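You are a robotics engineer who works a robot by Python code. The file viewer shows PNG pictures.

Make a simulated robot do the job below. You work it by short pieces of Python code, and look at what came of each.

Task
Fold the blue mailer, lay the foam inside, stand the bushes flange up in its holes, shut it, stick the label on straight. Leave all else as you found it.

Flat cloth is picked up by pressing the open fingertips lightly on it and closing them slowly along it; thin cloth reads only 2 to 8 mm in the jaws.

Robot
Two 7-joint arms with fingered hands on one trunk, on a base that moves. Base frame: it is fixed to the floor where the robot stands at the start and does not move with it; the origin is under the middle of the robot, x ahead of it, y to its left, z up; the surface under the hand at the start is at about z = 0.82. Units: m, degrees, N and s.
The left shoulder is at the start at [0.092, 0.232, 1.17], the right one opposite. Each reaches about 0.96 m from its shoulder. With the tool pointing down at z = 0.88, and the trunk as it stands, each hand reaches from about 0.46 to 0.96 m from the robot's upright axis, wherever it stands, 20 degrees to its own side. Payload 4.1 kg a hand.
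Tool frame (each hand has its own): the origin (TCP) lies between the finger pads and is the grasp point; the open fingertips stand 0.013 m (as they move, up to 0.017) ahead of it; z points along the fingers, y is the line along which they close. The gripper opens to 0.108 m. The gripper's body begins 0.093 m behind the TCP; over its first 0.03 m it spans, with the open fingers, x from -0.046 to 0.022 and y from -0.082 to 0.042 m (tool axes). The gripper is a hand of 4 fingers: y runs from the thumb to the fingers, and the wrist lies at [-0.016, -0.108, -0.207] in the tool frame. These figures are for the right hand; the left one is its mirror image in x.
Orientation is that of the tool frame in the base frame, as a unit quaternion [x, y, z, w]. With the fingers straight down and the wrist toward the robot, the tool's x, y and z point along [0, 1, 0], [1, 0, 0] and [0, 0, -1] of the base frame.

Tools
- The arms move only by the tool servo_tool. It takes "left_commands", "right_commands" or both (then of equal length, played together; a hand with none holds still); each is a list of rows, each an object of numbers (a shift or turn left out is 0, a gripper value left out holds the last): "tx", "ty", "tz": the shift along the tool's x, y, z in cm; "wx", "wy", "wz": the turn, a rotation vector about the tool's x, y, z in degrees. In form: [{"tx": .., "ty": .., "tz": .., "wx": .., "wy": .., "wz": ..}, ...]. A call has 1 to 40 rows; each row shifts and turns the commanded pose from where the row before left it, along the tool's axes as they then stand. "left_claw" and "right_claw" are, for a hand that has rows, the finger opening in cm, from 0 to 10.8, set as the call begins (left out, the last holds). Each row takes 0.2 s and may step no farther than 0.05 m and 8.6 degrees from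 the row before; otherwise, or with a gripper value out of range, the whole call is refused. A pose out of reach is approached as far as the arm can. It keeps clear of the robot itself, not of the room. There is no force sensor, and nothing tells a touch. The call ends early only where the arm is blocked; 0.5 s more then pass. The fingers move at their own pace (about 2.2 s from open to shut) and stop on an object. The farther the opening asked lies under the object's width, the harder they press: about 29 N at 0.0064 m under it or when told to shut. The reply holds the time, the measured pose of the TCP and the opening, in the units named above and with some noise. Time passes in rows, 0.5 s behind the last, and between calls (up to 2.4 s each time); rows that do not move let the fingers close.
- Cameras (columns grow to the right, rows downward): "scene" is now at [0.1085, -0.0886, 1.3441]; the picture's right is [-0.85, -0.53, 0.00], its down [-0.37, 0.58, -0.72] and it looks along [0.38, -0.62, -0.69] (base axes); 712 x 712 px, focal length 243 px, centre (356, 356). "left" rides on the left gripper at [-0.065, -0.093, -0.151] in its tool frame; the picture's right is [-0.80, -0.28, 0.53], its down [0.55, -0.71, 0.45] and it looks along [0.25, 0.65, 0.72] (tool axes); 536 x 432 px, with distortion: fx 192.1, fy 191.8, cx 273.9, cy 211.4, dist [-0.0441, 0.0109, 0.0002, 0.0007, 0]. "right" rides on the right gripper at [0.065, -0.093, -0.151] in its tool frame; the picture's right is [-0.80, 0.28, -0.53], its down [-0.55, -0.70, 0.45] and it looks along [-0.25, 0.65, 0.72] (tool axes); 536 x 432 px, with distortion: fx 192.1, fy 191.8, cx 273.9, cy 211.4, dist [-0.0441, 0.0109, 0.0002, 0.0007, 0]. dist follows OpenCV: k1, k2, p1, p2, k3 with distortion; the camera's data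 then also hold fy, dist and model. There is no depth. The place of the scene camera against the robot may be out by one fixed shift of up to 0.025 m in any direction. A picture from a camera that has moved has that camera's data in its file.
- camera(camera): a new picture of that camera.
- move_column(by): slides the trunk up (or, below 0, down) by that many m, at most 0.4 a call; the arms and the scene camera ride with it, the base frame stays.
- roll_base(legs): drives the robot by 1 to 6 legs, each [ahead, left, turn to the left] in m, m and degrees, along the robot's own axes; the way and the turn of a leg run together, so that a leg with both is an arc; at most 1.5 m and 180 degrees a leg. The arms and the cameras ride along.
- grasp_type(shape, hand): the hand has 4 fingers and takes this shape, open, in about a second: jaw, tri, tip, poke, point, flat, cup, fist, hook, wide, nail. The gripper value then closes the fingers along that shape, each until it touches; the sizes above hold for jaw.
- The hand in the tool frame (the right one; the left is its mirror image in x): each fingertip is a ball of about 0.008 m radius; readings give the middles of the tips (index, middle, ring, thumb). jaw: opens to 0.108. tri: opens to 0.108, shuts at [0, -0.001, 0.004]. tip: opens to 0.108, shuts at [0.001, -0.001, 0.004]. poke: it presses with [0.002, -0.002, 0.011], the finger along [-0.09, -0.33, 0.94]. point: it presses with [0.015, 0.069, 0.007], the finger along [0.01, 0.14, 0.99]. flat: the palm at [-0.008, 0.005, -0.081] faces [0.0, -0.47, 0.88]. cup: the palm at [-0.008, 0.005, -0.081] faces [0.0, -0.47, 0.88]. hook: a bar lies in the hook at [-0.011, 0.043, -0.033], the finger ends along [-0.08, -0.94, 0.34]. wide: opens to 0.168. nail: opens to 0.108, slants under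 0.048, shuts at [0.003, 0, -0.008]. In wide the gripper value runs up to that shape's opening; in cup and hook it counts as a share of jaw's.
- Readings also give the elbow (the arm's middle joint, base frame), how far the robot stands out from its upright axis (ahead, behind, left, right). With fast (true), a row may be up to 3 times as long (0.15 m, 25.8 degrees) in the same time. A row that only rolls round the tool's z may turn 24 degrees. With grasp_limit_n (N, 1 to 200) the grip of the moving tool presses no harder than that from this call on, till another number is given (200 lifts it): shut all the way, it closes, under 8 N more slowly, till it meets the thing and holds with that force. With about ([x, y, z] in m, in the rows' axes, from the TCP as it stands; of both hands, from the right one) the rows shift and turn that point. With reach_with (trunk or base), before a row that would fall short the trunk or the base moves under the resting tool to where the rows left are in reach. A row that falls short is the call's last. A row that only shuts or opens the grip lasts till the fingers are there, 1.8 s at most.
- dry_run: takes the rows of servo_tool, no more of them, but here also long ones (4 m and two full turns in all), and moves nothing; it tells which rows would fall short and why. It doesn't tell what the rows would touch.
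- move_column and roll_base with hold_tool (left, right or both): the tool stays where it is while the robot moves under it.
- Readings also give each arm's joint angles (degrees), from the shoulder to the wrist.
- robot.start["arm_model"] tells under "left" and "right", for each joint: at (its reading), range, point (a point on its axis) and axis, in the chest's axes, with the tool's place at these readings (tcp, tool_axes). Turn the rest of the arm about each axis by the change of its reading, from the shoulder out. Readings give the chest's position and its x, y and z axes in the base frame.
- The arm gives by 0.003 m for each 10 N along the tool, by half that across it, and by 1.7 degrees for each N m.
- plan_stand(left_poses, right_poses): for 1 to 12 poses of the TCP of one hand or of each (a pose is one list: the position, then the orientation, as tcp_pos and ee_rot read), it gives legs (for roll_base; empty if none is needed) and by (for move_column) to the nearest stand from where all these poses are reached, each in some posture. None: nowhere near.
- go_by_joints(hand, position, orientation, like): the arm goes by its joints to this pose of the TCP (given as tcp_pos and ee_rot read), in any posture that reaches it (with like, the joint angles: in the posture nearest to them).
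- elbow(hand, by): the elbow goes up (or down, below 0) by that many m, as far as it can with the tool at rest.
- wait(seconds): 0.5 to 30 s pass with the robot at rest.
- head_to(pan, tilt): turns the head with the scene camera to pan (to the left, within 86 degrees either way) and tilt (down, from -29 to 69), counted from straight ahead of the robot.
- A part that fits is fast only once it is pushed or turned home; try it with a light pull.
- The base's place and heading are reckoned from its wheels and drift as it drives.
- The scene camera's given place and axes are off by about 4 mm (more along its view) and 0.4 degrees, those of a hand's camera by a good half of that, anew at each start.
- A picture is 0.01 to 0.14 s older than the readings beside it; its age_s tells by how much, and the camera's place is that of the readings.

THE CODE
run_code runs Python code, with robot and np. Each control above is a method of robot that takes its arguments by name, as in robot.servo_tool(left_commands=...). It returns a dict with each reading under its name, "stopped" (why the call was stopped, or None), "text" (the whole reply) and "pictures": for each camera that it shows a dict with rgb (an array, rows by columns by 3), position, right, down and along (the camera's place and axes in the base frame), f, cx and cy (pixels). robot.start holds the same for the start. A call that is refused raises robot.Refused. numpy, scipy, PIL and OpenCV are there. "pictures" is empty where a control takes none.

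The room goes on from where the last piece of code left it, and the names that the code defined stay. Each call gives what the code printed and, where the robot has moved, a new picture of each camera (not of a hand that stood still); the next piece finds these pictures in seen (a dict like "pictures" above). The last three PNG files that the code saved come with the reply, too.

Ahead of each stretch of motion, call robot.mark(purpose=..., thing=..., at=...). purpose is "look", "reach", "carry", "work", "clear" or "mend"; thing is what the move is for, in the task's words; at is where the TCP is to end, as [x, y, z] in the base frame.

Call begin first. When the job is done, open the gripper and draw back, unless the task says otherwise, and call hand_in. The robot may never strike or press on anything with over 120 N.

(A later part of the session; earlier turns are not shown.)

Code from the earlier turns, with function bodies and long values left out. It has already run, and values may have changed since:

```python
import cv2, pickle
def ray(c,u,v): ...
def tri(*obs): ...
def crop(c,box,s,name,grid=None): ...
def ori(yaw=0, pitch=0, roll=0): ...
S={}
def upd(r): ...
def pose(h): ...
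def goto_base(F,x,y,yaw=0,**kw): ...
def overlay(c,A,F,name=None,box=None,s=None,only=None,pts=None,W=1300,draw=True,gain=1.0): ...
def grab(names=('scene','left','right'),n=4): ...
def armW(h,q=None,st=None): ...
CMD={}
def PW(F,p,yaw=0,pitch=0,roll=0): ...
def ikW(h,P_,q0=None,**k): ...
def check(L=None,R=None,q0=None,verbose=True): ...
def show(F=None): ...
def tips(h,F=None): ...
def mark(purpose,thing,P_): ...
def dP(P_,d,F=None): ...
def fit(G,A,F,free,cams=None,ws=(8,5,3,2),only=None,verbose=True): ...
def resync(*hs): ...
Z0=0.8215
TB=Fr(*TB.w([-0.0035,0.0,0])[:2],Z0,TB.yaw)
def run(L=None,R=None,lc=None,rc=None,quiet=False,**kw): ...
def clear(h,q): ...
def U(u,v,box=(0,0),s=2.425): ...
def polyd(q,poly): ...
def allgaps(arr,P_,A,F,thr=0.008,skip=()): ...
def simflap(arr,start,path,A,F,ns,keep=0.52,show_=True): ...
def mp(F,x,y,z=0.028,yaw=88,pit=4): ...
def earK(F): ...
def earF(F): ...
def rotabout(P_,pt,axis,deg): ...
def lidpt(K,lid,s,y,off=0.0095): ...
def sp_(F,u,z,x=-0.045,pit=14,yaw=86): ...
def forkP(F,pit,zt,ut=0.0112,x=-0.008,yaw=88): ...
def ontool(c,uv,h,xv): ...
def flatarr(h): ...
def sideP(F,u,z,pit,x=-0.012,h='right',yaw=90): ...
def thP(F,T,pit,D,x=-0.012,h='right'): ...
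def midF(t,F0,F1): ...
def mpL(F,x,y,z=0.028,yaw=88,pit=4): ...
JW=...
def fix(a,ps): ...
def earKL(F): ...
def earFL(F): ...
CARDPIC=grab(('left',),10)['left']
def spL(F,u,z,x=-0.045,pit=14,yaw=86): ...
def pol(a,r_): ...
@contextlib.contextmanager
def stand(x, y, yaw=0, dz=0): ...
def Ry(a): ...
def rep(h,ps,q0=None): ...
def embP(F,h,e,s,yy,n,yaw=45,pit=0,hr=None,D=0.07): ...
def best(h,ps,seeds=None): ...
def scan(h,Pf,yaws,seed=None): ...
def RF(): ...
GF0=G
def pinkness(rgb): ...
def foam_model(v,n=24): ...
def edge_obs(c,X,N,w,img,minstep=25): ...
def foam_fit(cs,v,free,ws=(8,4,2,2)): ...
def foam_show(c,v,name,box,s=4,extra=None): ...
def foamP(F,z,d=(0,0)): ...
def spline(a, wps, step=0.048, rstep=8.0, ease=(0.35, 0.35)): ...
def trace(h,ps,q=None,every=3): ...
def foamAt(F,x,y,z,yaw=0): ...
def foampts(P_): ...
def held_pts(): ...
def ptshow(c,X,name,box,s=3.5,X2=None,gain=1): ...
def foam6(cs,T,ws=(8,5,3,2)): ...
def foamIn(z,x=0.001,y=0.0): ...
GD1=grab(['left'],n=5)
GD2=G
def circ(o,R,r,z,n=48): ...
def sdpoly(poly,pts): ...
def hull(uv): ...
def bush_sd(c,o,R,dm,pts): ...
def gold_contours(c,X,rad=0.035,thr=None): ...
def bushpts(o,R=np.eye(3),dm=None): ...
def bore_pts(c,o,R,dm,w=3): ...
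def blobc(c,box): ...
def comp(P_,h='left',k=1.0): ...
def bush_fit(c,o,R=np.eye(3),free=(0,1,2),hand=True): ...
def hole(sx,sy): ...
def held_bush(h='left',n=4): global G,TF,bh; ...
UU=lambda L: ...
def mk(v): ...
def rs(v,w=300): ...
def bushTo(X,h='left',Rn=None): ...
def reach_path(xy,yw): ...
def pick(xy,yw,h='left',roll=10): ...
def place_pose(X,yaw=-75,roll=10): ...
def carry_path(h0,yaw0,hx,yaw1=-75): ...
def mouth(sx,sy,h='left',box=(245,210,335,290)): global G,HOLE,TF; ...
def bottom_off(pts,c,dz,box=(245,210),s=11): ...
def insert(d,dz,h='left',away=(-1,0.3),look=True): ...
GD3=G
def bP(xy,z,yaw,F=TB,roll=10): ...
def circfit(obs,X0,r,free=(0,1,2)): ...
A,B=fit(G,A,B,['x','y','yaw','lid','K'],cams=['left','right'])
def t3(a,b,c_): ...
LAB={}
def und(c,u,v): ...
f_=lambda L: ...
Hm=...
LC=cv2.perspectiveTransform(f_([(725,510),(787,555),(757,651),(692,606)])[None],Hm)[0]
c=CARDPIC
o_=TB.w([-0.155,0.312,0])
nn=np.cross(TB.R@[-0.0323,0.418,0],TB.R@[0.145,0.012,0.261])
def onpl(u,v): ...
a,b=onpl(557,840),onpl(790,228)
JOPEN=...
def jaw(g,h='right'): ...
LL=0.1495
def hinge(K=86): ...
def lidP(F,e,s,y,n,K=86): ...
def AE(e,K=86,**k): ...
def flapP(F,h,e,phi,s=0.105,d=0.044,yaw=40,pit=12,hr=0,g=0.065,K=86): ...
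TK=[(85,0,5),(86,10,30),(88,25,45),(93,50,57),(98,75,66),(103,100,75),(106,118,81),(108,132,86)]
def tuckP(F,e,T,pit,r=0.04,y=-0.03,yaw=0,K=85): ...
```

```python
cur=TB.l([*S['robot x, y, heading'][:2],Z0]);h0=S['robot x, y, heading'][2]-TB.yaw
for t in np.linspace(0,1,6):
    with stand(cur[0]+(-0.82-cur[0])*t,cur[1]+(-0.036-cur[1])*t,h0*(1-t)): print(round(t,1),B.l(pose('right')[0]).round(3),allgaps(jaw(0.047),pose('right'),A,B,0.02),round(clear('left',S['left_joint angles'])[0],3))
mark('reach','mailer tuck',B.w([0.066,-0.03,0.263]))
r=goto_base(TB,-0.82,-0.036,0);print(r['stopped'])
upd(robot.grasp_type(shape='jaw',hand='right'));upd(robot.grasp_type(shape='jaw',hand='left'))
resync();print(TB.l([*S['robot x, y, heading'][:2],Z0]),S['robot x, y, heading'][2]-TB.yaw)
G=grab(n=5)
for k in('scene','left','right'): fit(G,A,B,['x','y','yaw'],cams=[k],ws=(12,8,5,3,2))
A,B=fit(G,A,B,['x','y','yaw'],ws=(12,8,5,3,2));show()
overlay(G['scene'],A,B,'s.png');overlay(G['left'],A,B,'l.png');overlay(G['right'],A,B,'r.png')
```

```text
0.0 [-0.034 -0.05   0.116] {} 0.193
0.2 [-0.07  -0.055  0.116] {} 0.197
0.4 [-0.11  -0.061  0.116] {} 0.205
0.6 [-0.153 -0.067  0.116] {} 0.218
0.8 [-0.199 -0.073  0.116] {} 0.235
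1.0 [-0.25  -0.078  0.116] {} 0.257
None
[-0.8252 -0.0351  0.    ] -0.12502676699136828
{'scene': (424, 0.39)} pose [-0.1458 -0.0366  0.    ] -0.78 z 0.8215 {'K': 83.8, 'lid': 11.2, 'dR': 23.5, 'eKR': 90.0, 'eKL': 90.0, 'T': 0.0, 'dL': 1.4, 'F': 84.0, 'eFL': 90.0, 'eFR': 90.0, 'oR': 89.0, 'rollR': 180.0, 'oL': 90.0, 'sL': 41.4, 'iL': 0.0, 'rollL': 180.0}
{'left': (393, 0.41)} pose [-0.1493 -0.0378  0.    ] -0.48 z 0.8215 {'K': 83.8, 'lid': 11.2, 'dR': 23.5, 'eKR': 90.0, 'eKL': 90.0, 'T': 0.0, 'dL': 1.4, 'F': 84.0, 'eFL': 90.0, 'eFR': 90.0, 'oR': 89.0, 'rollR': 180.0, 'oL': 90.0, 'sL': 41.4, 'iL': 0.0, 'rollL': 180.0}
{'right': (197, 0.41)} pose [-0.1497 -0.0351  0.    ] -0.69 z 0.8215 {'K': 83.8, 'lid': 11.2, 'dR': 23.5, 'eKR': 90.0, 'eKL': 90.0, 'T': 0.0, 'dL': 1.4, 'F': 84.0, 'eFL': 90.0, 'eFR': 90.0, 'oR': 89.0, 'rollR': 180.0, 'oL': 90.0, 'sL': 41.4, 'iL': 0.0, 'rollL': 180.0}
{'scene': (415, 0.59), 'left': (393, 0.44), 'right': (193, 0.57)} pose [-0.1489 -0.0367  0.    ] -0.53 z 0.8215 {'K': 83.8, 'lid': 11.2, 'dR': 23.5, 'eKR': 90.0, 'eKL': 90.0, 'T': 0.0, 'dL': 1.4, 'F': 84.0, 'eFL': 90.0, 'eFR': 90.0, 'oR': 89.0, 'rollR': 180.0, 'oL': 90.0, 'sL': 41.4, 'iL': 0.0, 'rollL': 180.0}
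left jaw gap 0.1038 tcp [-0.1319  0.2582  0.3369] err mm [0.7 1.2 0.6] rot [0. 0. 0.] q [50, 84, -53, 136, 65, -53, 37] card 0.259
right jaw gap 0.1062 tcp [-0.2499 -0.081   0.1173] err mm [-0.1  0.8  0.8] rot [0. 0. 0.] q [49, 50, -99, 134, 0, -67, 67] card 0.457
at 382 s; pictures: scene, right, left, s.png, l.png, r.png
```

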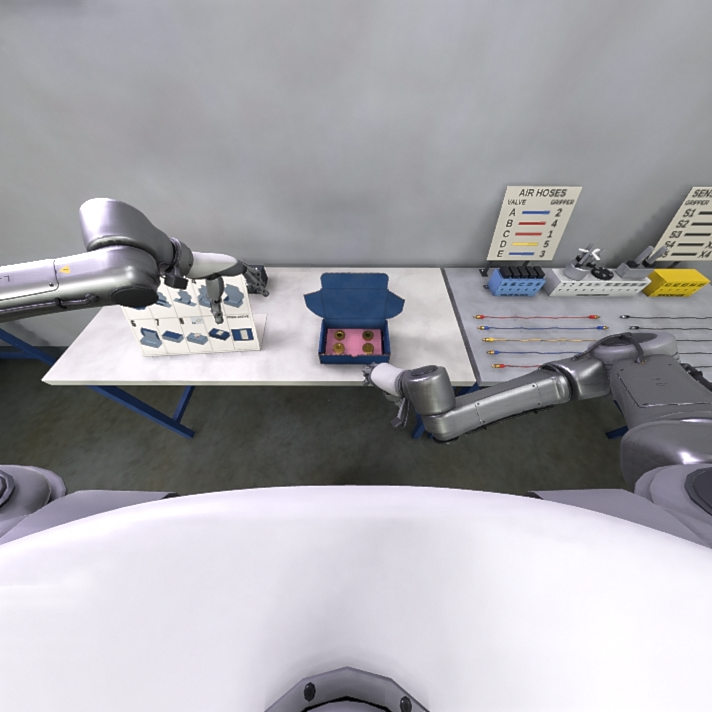

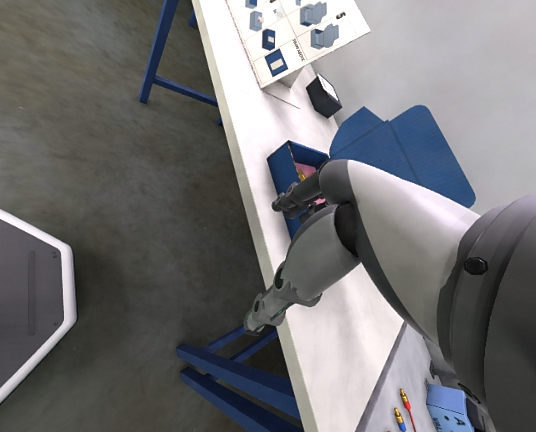

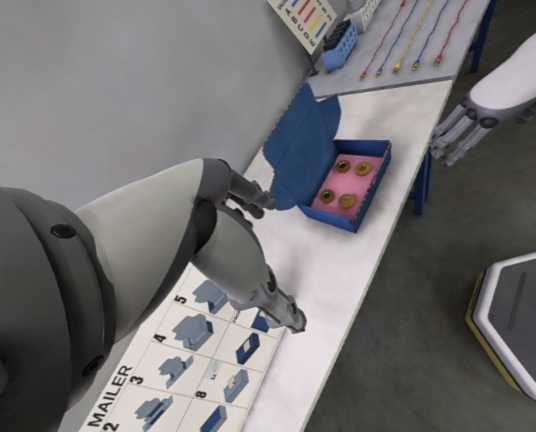

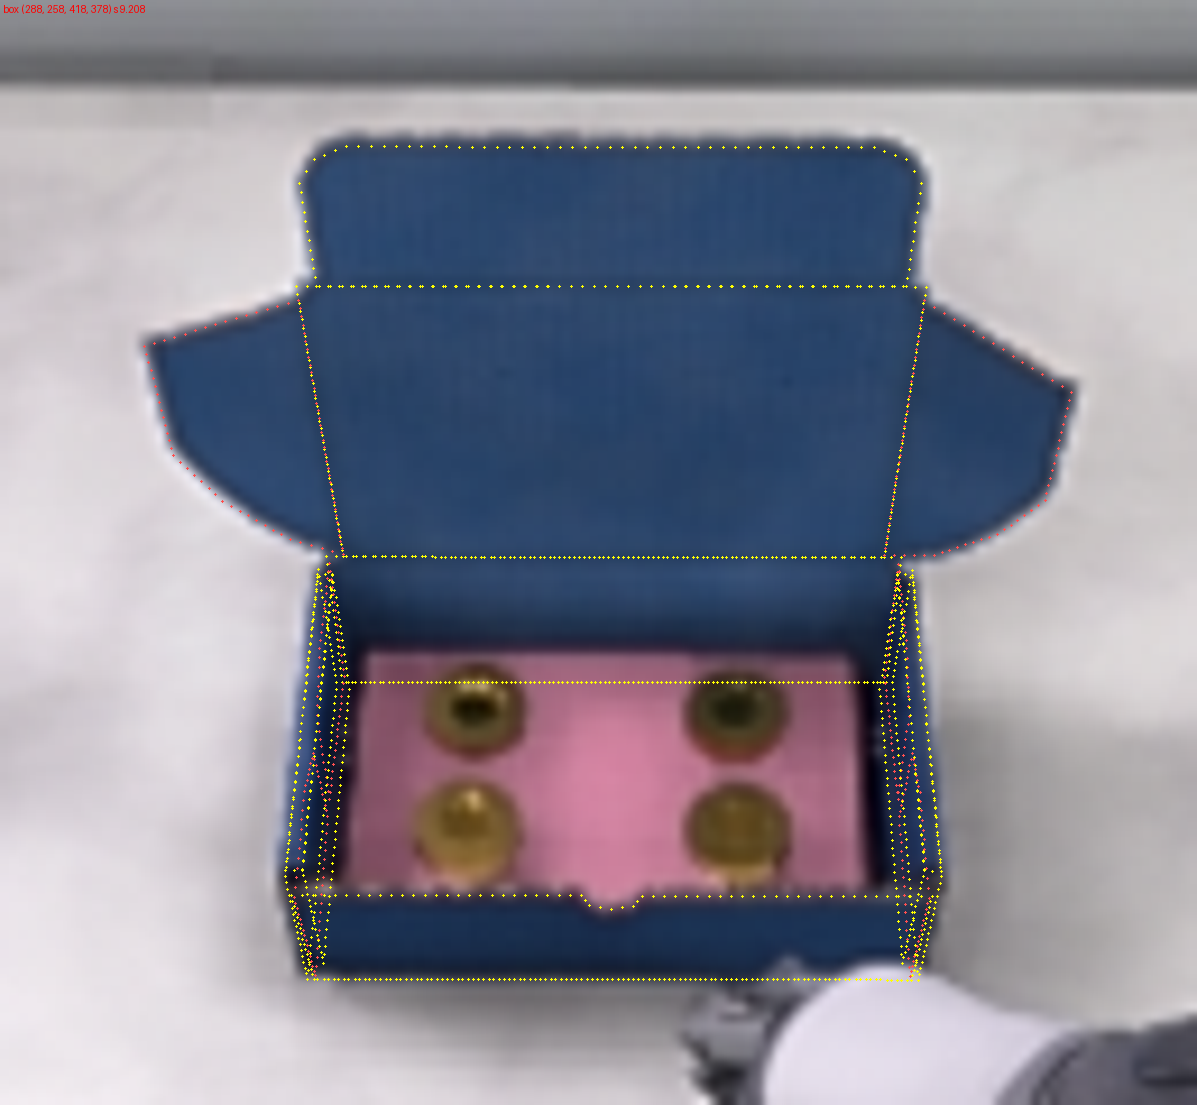

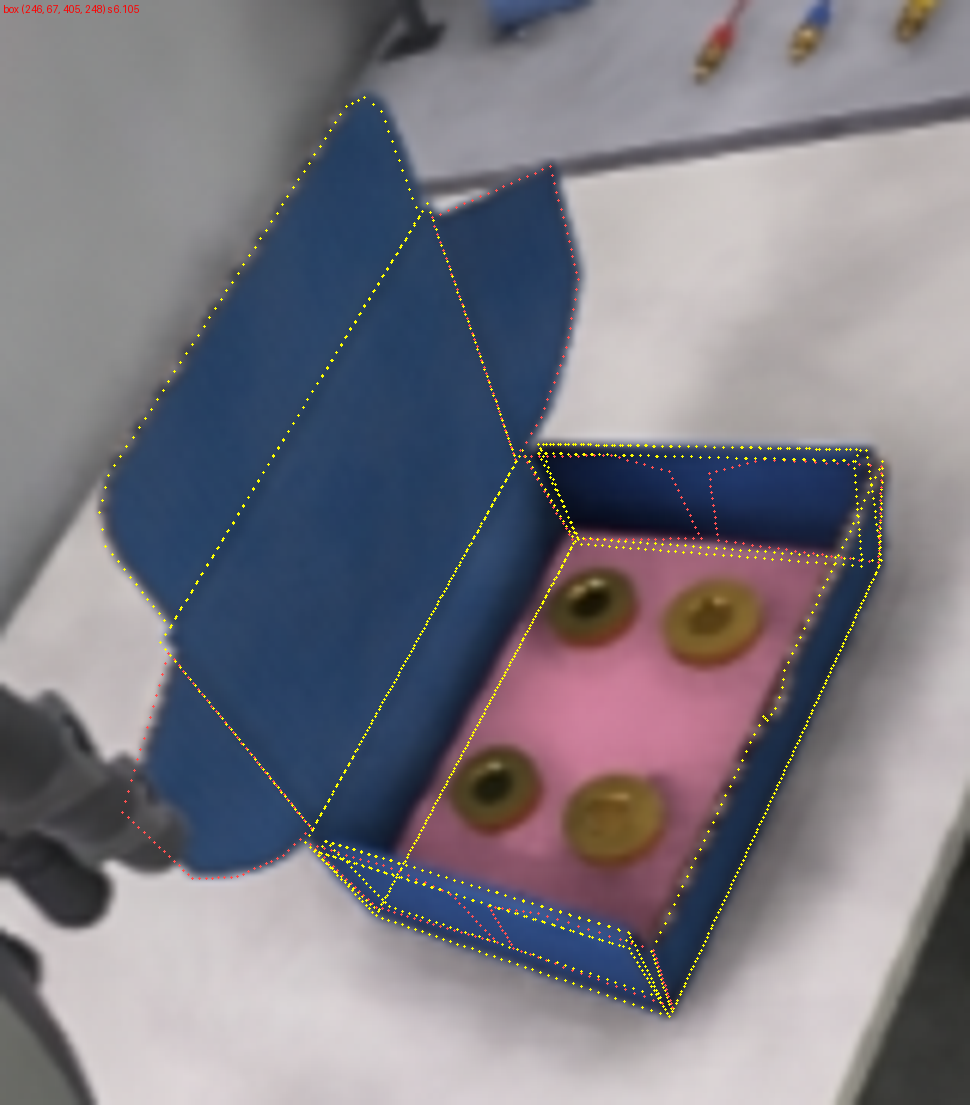

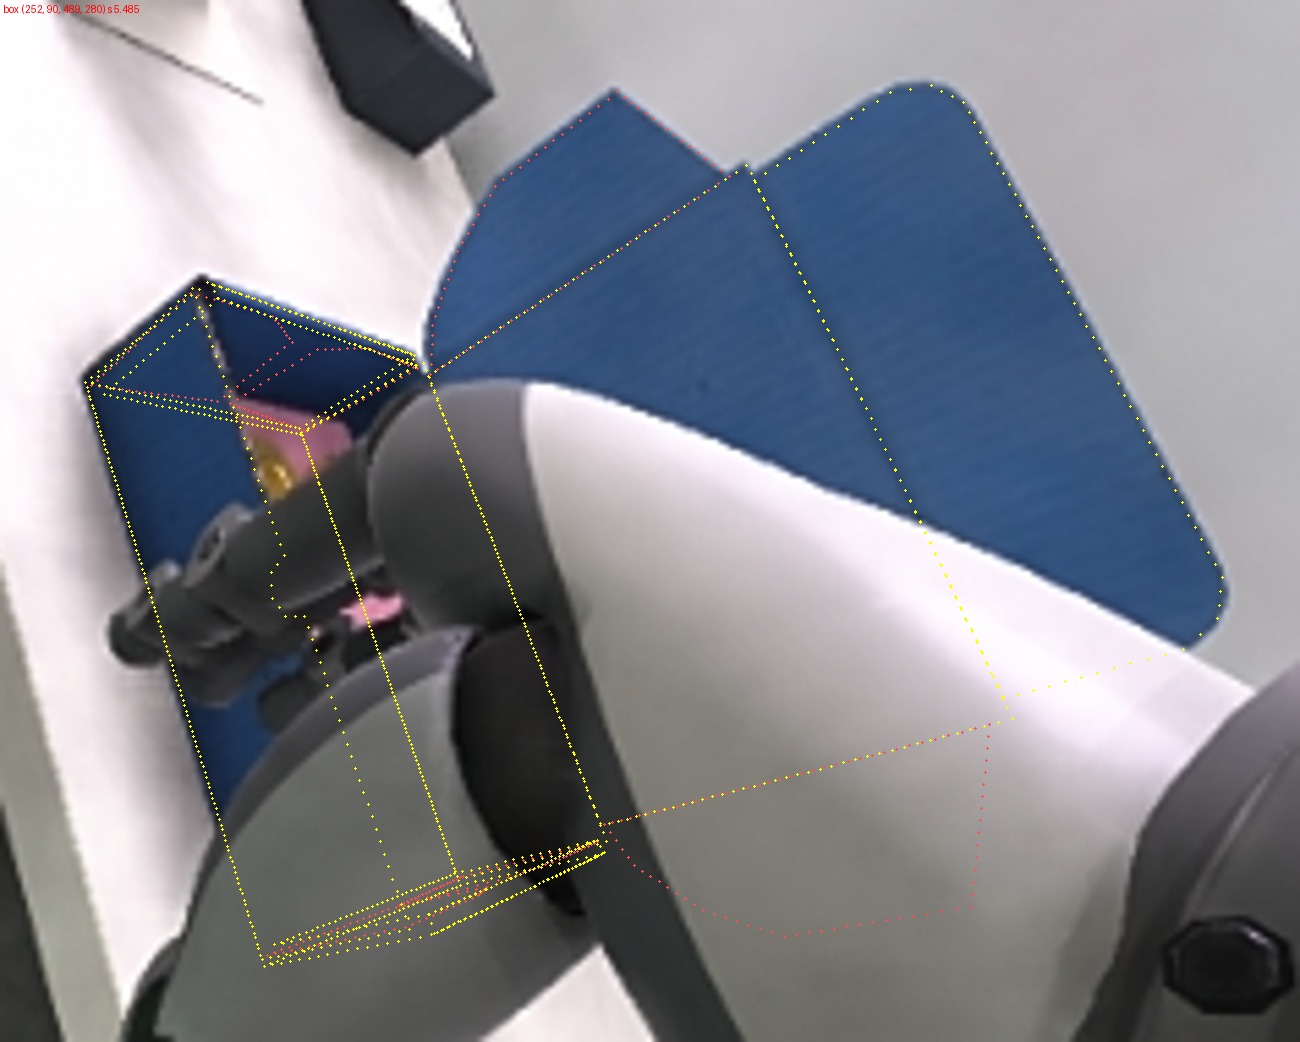

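```python
Pg=tuckP(B,85,0,10,K=84)
Rp=spline(CMD['right'],[PW(B,[-0.14,-0.06,0.20],42,3),PW(B,[-0.03,-0.035,0.305],10,8),PW(B,[0.045,-0.03,0.312],0,10),dP(Pg,[-0.003,0,0.028]),Pg],ease=(0.4,0.2))
print(len(Rp));check(R=Rp)
print([(i,g) for i,g in enumerate(allgaps(jaw(0.04),p,A,B,0.012) for p in Rp) if g])
mark('reach','mailer tuck',Pg)
run(R=Rp,rc=4.0,grasp_limit_n=200);print(tips('right'))
G=grab(n=3);overlay(G['left'],A,B,'l.png');overlay(G['right'],A,B,'r.png')
```

```text
13
right n 13 err 0.000 margin 10 card 0.378 wall 0.390 table 0.190 q [ 70.  34. -79.  97.  28. -73.  88.]
arm-arm 0.148 at 10
[]
left jaw gap 0.1033 tcp [-0.132   0.2586  0.3369] err mm [0.6 1.6 0.6] rot [0. 0. 0.] q [50, 84, -53, 136, 66, -53, 37] card 0.259
right jaw gap 0.0388 tcp [ 0.0668 -0.0292  0.2632] err mm [0.3 0.8 0.3] rot [ 0.1 -0.  -0.2] q [72, 35, -81, 98, 29, -73, 90] card 0.376
[[ 0.0952 -0.0205  0.2638]
 [ 0.0957 -0.0393  0.2637]
 [ 0.0941 -0.0565  0.2683]
 [ 0.0392 -0.0318  0.2557]]
at 386 s; pictures: scene, right, l.png, r.png
```

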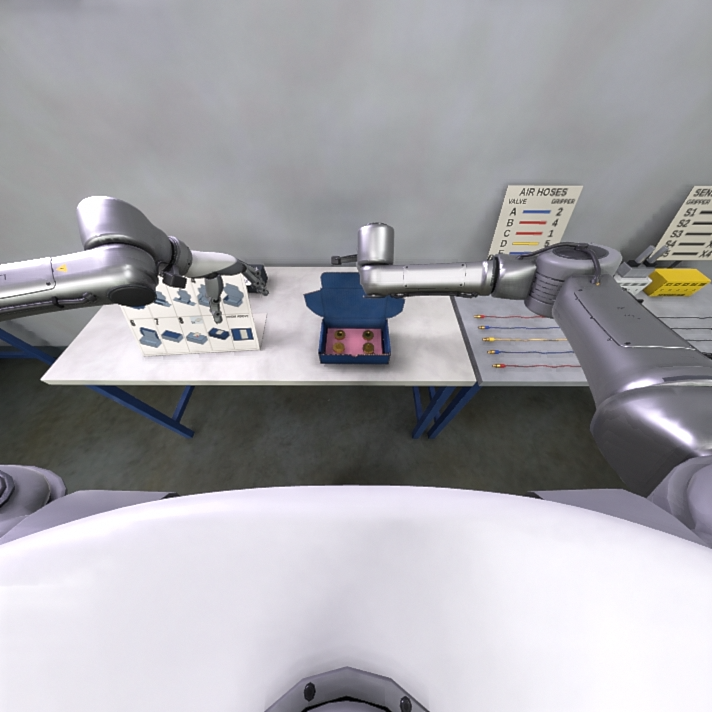

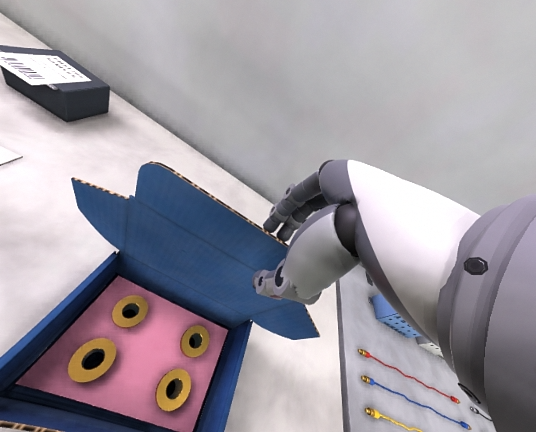

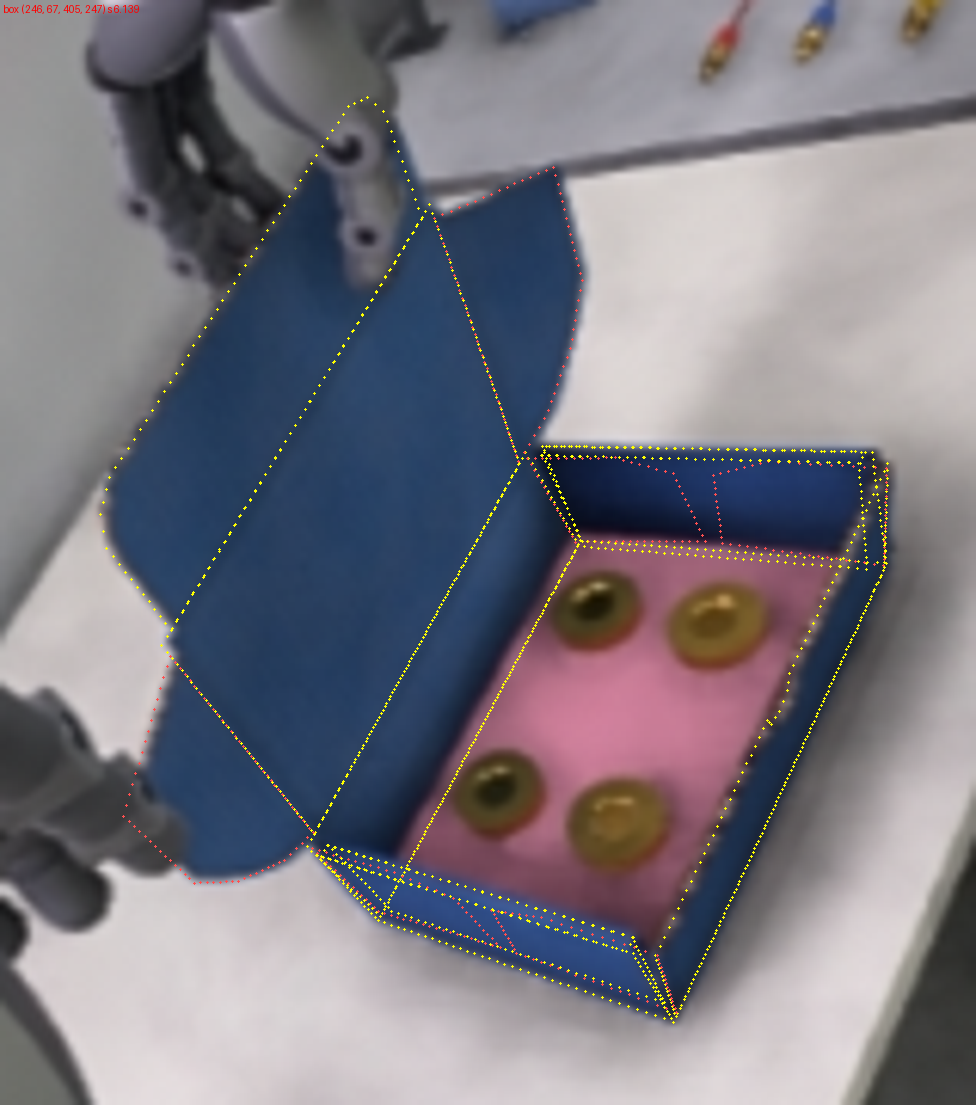

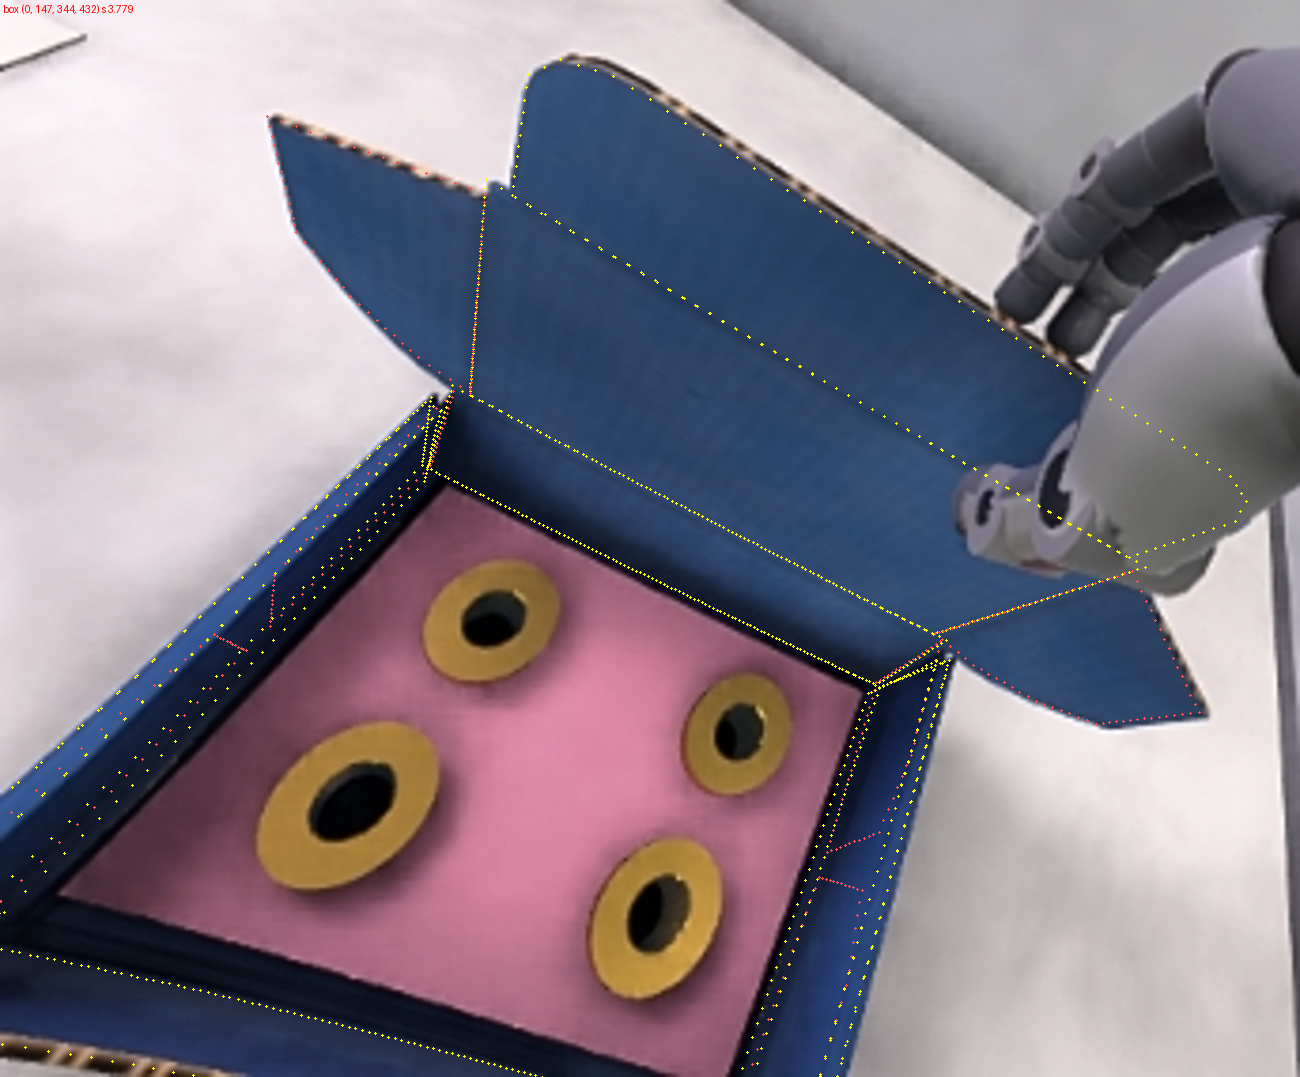

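```python
TK=[(85,4,18),(85.5,10,27),(86,18,36),(88,28,43),(91,40,50),(94,53,55)]
Rp=fix(CMD['right'],[tuckP(B,*k,K=84) for k in TK]);print([B.l(p[0]).round(3).tolist() for p in Rp])
mark('work','mailer tuck',Rp[-1])
run(R=[CMD['right']],rc=0,quiet=True);print(S['right_finger_gap'])
run(R=Rp)
G=grab(n=3);A2,B2=fit(G,AE(94,84,T=53),B,['x','y','yaw','lid','T'],ws=(10,6,4,2))
overlay(G['left'],A2,B2,'l.png');overlay(G['right'],A2,B2,'r.png')
```

```text
[[0.063, -0.03, 0.262], [0.062, -0.03, 0.262], [0.06, -0.03, 0.262], [0.058, -0.03, 0.261], [0.056, -0.03, 0.26], [0.056, -0.03, 0.257], [0.058, -0.03, 0.254], [0.061, -0.03, 0.248]]
0.0007
left jaw gap 0.1033 tcp [-0.1333  0.2577  0.3362] err mm [-0.6  0.7 -0.1] rot [0. 0. 0.] q [50, 84, -53, 136, 65, -53, 36] card 0.259
right jaw gap 0.0 tcp [ 0.0587 -0.0301  0.2533] err mm [-2.2 -0.1  5.2] rot [-0.3  0.2 -0.3] q [60, 31, -93, 90, -34, -80, 117] card 0.370
{'scene': (290, 0.87), 'left': (363, 0.45), 'right': (105, 0.58)} pose [-0.1502 -0.0379  0.    ] -0.87 z 0.8215 {'K': 84.0, 'lid': 5.0, 'dR': 23.5, 'eKR': 90.0, 'eKL': 90.0, 'T': 43.2, 'dL': 1.4, 'F': 84.0, 'eFL': 90.0, 'eFR': 90.0, 'oR': 89.0, 'rollR': 180.0, 'oL': 90.0, 'sL': 41.4, 'iL': 0.0, 'rollL': 180.0}
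at 390 s; pictures: scene, right, l.png, r.png
```

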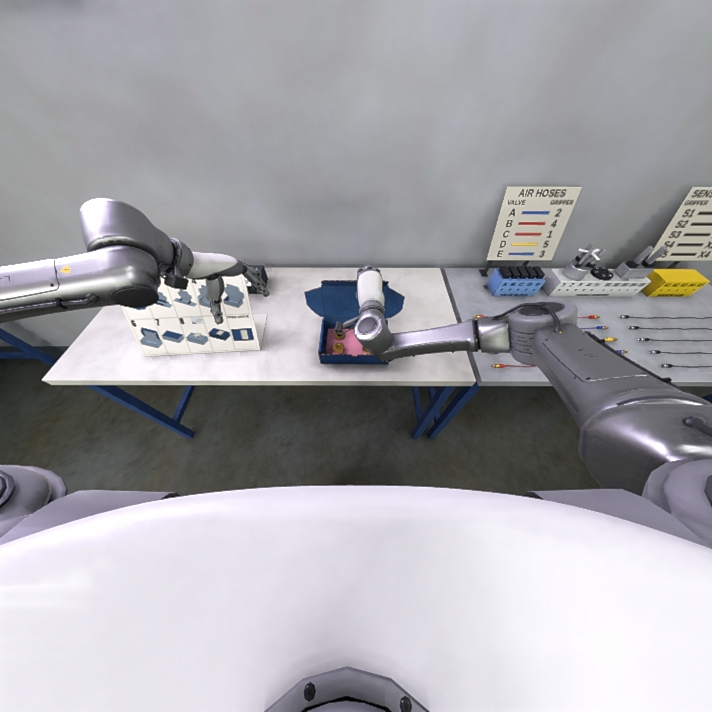

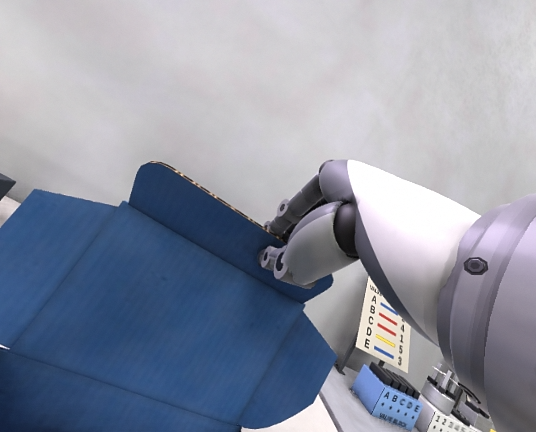

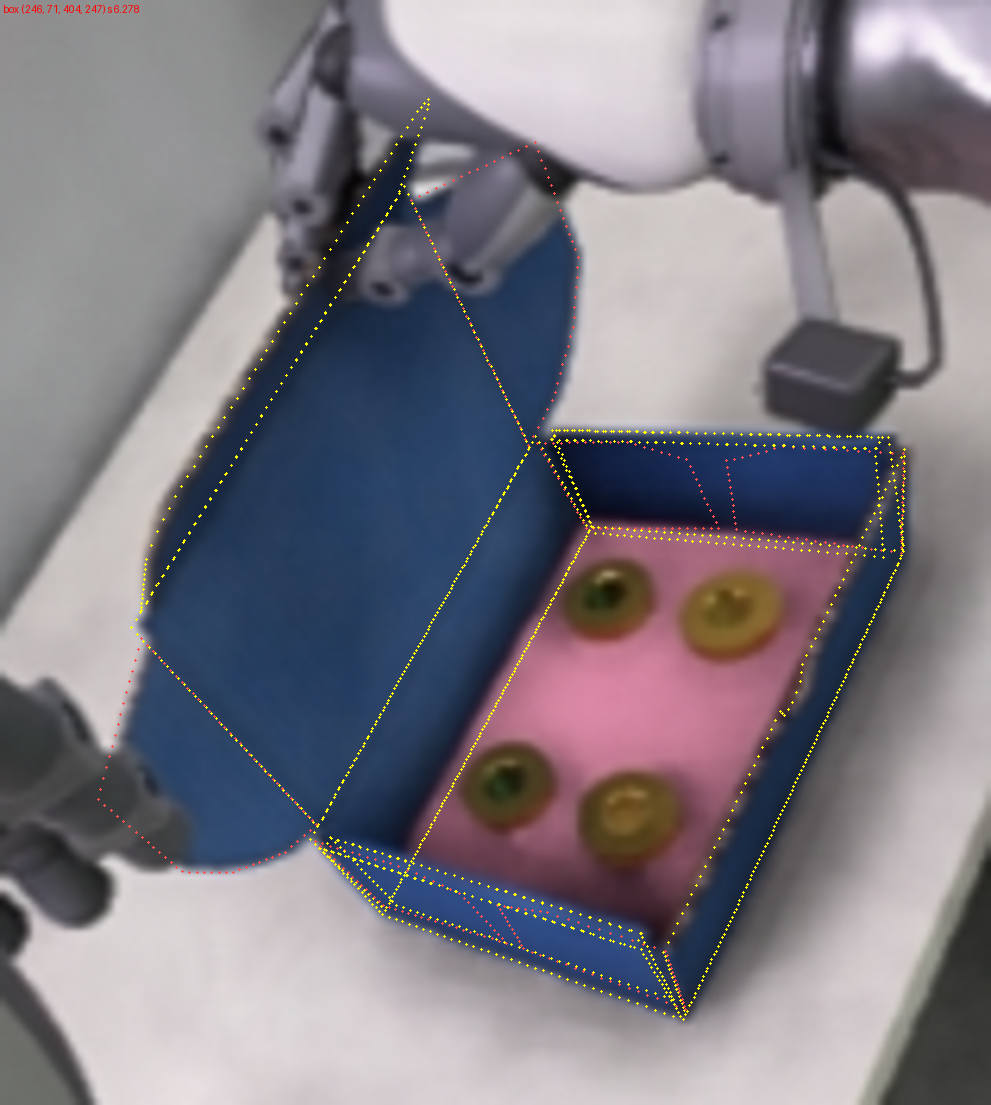

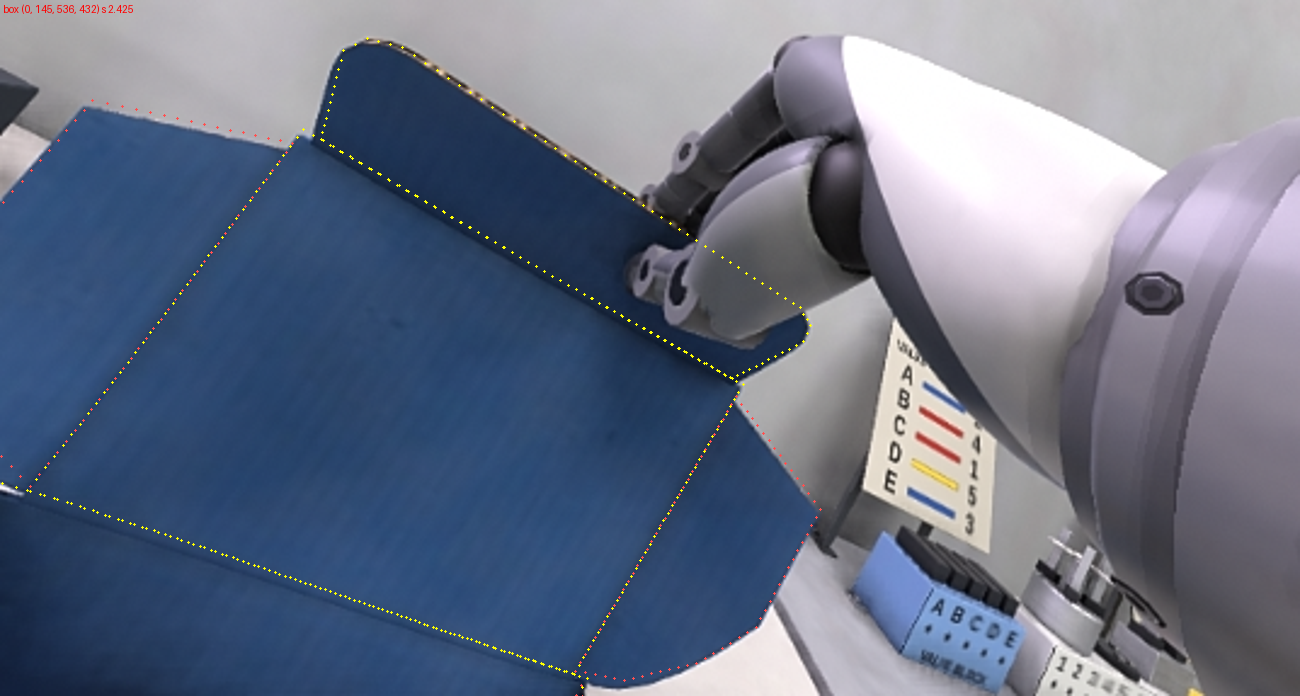

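```python
B=B2
TK=[(97,66,61),(100,79,66),(103,92,70),(106,104,73),(109,116,76),(112,127,78),(114,135,79)]
Rp=fix(CMD['right'],[tuckP(B,*k,K=84,r=0.0395) for k in TK]);check(R=Rp);print([allgaps(jaw(0.003),tuckP(B,*k,K=84),AE(k[0],84,T=k[1]),B,0.02,skip=('T',)) for k in TK])
mark('work','mailer tuck',Rp[-1])
run(R=Rp)
G=grab(n=3);A2,B2=fit(G,AE(112,84,T=125),B,['x','y','yaw','lid','T'],ws=(10,6,4,2))
overlay(G['left'],A2,B2,'l.png');overlay(G['right'],A2,B2,'r.png')
```

```text
right n 7 err 0.000 margin 30 card 0.310 wall 0.410 table 0.042 q [ 50.  16. -88.  48. -67. -79. 142.]
arm-arm 0.200 at 0
[{}, {}, {}, {}, {}, {'lid': (19.9, 15)}, {'F': (12.5, 21), 'lid': (15.8, 15)}]
left jaw gap 0.1033 tcp [-0.1334  0.2587  0.3362] err mm [-0.4  1.2 -0.1] rot [-0.1 -0.   0. ] q [50, 84, -53, 136, 65, -53, 37] card 0.260
right jaw gap 0.0 tcp [ 0.1037 -0.0283  0.2004] err mm [-0.4  1.7  6.6] rot [-1.1  0.5 -0.1] q [55, 16, -100, 49, -56, -85, 145] card 0.310
{'scene': (345, 0.47), 'left': (264, 0.5), 'right': (87, 0.44)} pose [-0.1515 -0.0376  0.    ] -1.17 z 0.8215 {'K': 84.0, 'lid': -21.5, 'dR': 23.5, 'eKR': 90.0, 'eKL': 90.0, 'T': 125.6, 'dL': 1.4, 'F': 84.0, 'eFL': 90.0, 'eFR': 90.0, 'oR': 89.0, 'rollR': 180.0, 'oL': 90.0, 'sL': 41.4, 'iL': 0.0, 'rollL': 180.0}
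at 392 s; pictures: scene, right, l.png, r.png
```

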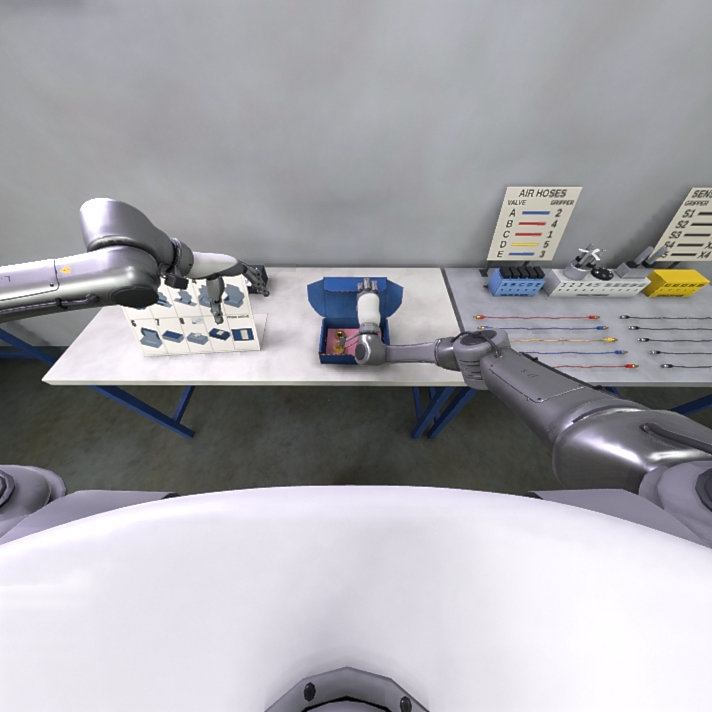

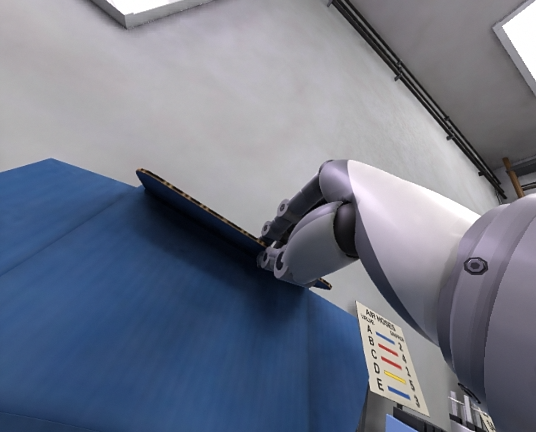

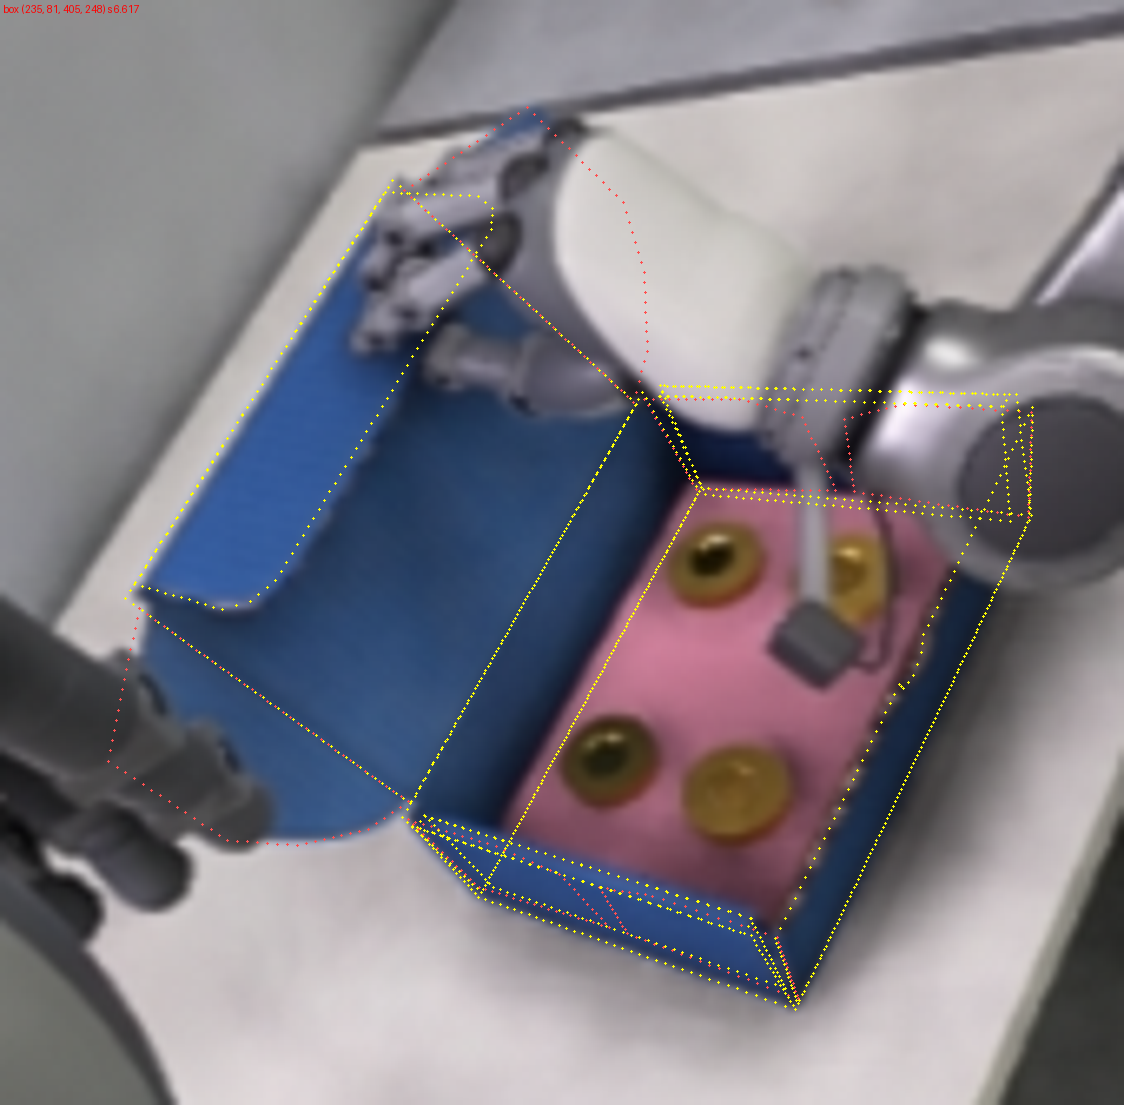

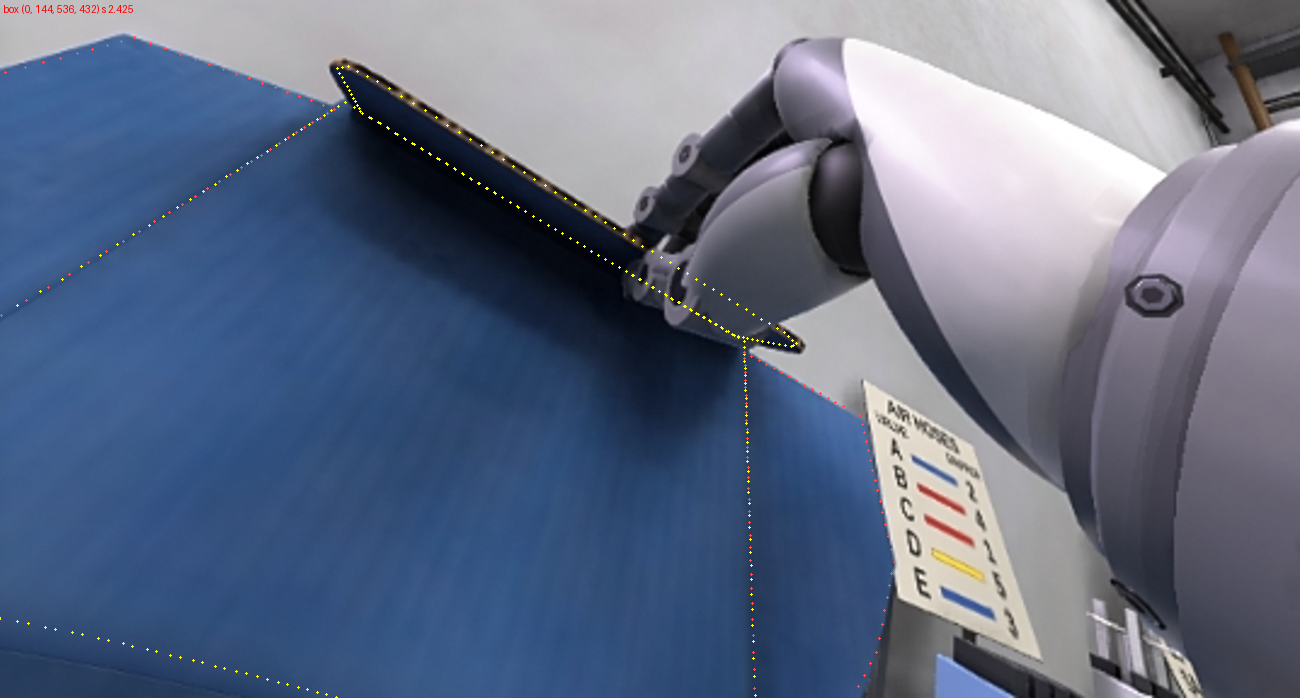

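```python
B=B2
RK=[(112,122,78),(106,114,77),(100,106,76),(94,98,75),(90,93,74),(89,91,73)]
Rp=fix(CMD['right'],[tuckP(B,*k,K=84,r=0.0445) for k in RK])
kw=dict(s=0.10,d=0.044,yaw=40,pit=12,g=0.066,K=84)
P0=dP(flapP(B,'left',89,0,**kw),[0.008,0,0])
Lp=spline(CMD['left'],[dP(P0,[-0.04,0.03,0.13]),dP(P0,[0,0.003,0.075])],ease=(0.35,0.5),step=0.035)+[dP(P0,[0,0,0.045]),dP(P0,[0,0,0.018]),P0]
print(len(Rp),len(Lp));check(L=Lp,R=Rp)
JL=jaw(0.066,'left')
for i,p in enumerate(Lp):
    k=RK[min(i,len(RK)-1)];print(i,B.l(p[0]).round(3),allgaps(JL,p,AE(k[0],84,T=k[1]),B,0.015))
for ph in(0,20,40,60,80,100):
    p=flapP(B,'left',89,ph,**kw);print(ph,B.l(p[0]).round(3),allgaps(JL,p,AE(89,84,T=91,dL=ph),B,0.012),allgaps(JL,p,AE(89,84,T=65,dL=ph),B,0.012).get('T'))
```

```text
6 14
left n 14 err 0.000 margin 10 card 0.142 wall 0.331 table 0.237 q [ 57.  39. -62.  78.  61. -34.  10.]
right n 6 err 0.000 margin 30 card 0.316 wall 0.423 table 0.053 q [ 46.  25. -86.  75. -63. -82. 124.]
arm-arm 0.140 at 13
0 [-0.119  0.251  0.336] {}
1 [-0.098  0.243  0.336] {}
2 [-0.069  0.231  0.335] {}
3 [-0.038  0.219  0.333] {}
4 [-0.008  0.205  0.33 ] {}
5 [0.022 0.191 0.327] {}
6 [0.051 0.177 0.321] {}
7 [0.079 0.161 0.314] {}
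8 [0.103 0.146 0.298] {}
9 [0.118 0.136 0.274] {}
10 [0.127 0.129 0.257] {}
11 [0.127 0.126 0.227] {}
12 [0.127 0.126 0.2  ] {'dL': (4.5, 16)}
13 [0.127 0.126 0.182] {'dL': (-0.4, 24)}
0 [0.119 0.126 0.182] {'dL': (-8.4, 16)} None
20 [0.103 0.127 0.181] {'dL': (-6.3, 16)} None
40 [0.089 0.122 0.181] {'dL': (-3.7, 16)} None
60 [0.076 0.113 0.181] {'lid': (10.7, 10), 'dL': (-1.0, 15)} None
80 [0.068 0.099 0.181] {'lid': (2.4, 10), 'T': (8.7, 12), 'dL': (-1.0, 15)} (8.7, 12)
100 [0.065 0.084 0.181] {'lid': (-0.9, 10), 'T': (5.8, 12), 'dL': (-1.0, 15)} (-0.1, 18)
at 392 s; pictures: none, as the robot has not moved
```

```python
def fkw(ph,**k): return {**dict(s=0.10,d=0.044,yaw=40,pit=-5+20*ph/100,g=0.066,K=84),**k}
P0=dP(flapP(B,'left',89,0,**fkw(0)),[0.008,0,0])
Lp=spline(CMD['left'],[dP(P0,[-0.04,0.03,0.125]),dP(P0,[0,0.003,0.075])],ease=(0.35,0.7),step=0.042)+[dP(P0,[0,0,0.045]),dP(P0,[0,0,0.018]),P0]
print([allgaps(JL,p,AE(RK[min(i,5)][0],84,T=RK[min(i,5)][1]),B,0.008) for i,p in enumerate(Lp)])
for ph in(0,20,40,60,80,105):
    p=flapP(B,'left',89,ph,**fkw(ph));print(ph,allgaps(JL,p,AE(89,84,T=91,dL=ph),B,0.008))
mark('reach','mailer left dust flap',P0)
run(L=Lp,R=Rp,lc=6.6);print(tips('left'))
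G=grab(n=3);A2,B2=fit(G,AE(89,84,T=91),B,['x','y','yaw','lid','T','dL'],ws=(10,6,4,2))
overlay(G['left'],A2,B2,'l.png');overlay(G['scene'],A2,B2,'s.png')
```

```text
[{}, {}, {}, {}, {}, {}, {}, {}, {}, {}, {'dL': (6.9, 23)}, {'dL': (5.0, 16)}]
0 {'dL': (-4.1, 16)}
20 {'dL': (-4.2, 16)}
40 {'dL': (-3.2, 16)}
60 {'dL': (-1.1, 16)}
80 {'lid': (2.6, 10), 'dL': (-1.0, 15)}
105 {'lid': (-1.8, 10), 'T': (4.3, 11), 'dL': (-1.0, 15)}
left jaw gap 0.0655 tcp [0.1284 0.1255 0.17  ] err mm [0.2 0.2 0.2] rot [ 0.1 -0.2  0.2] q [66, 33, -66, 66, 72, -50, 3] card 0.163
right jaw gap 0.0 tcp [ 0.0322 -0.0291  0.2229] err mm [-1.   0.9  3.2] rot [-0.6  0.4 -0.1] q [54, 25, -99, 77, -54, -92, 129] card 0.352
[[0.1539 0.094  0.163 ]
 [0.1654 0.1064 0.1624]
 [0.178  0.1188 0.166 ]
 [0.0998 0.1551 0.171 ]]
{'scene': (344, 0.65), 'left': (159, 0.54), 'right': (99, 0.64)} pose [-0.1516 -0.0382  0.    ] -0.96 z 0.8215 {'K': 84.0, 'lid': 9.7, 'dR': 23.5, 'eKR': 90.0, 'eKL': 90.0, 'T': 86.4, 'dL': 0.7, 'F': 84.0, 'eFL': 90.0, 'eFR': 90.0, 'oR': 89.0, 'rollR': 180.0, 'oL': 90.0, 'sL': 41.4, 'iL': 0.0, 'rollL': 180.0}
at 395 s; pictures: scene, right, left, l.png, s.png
```

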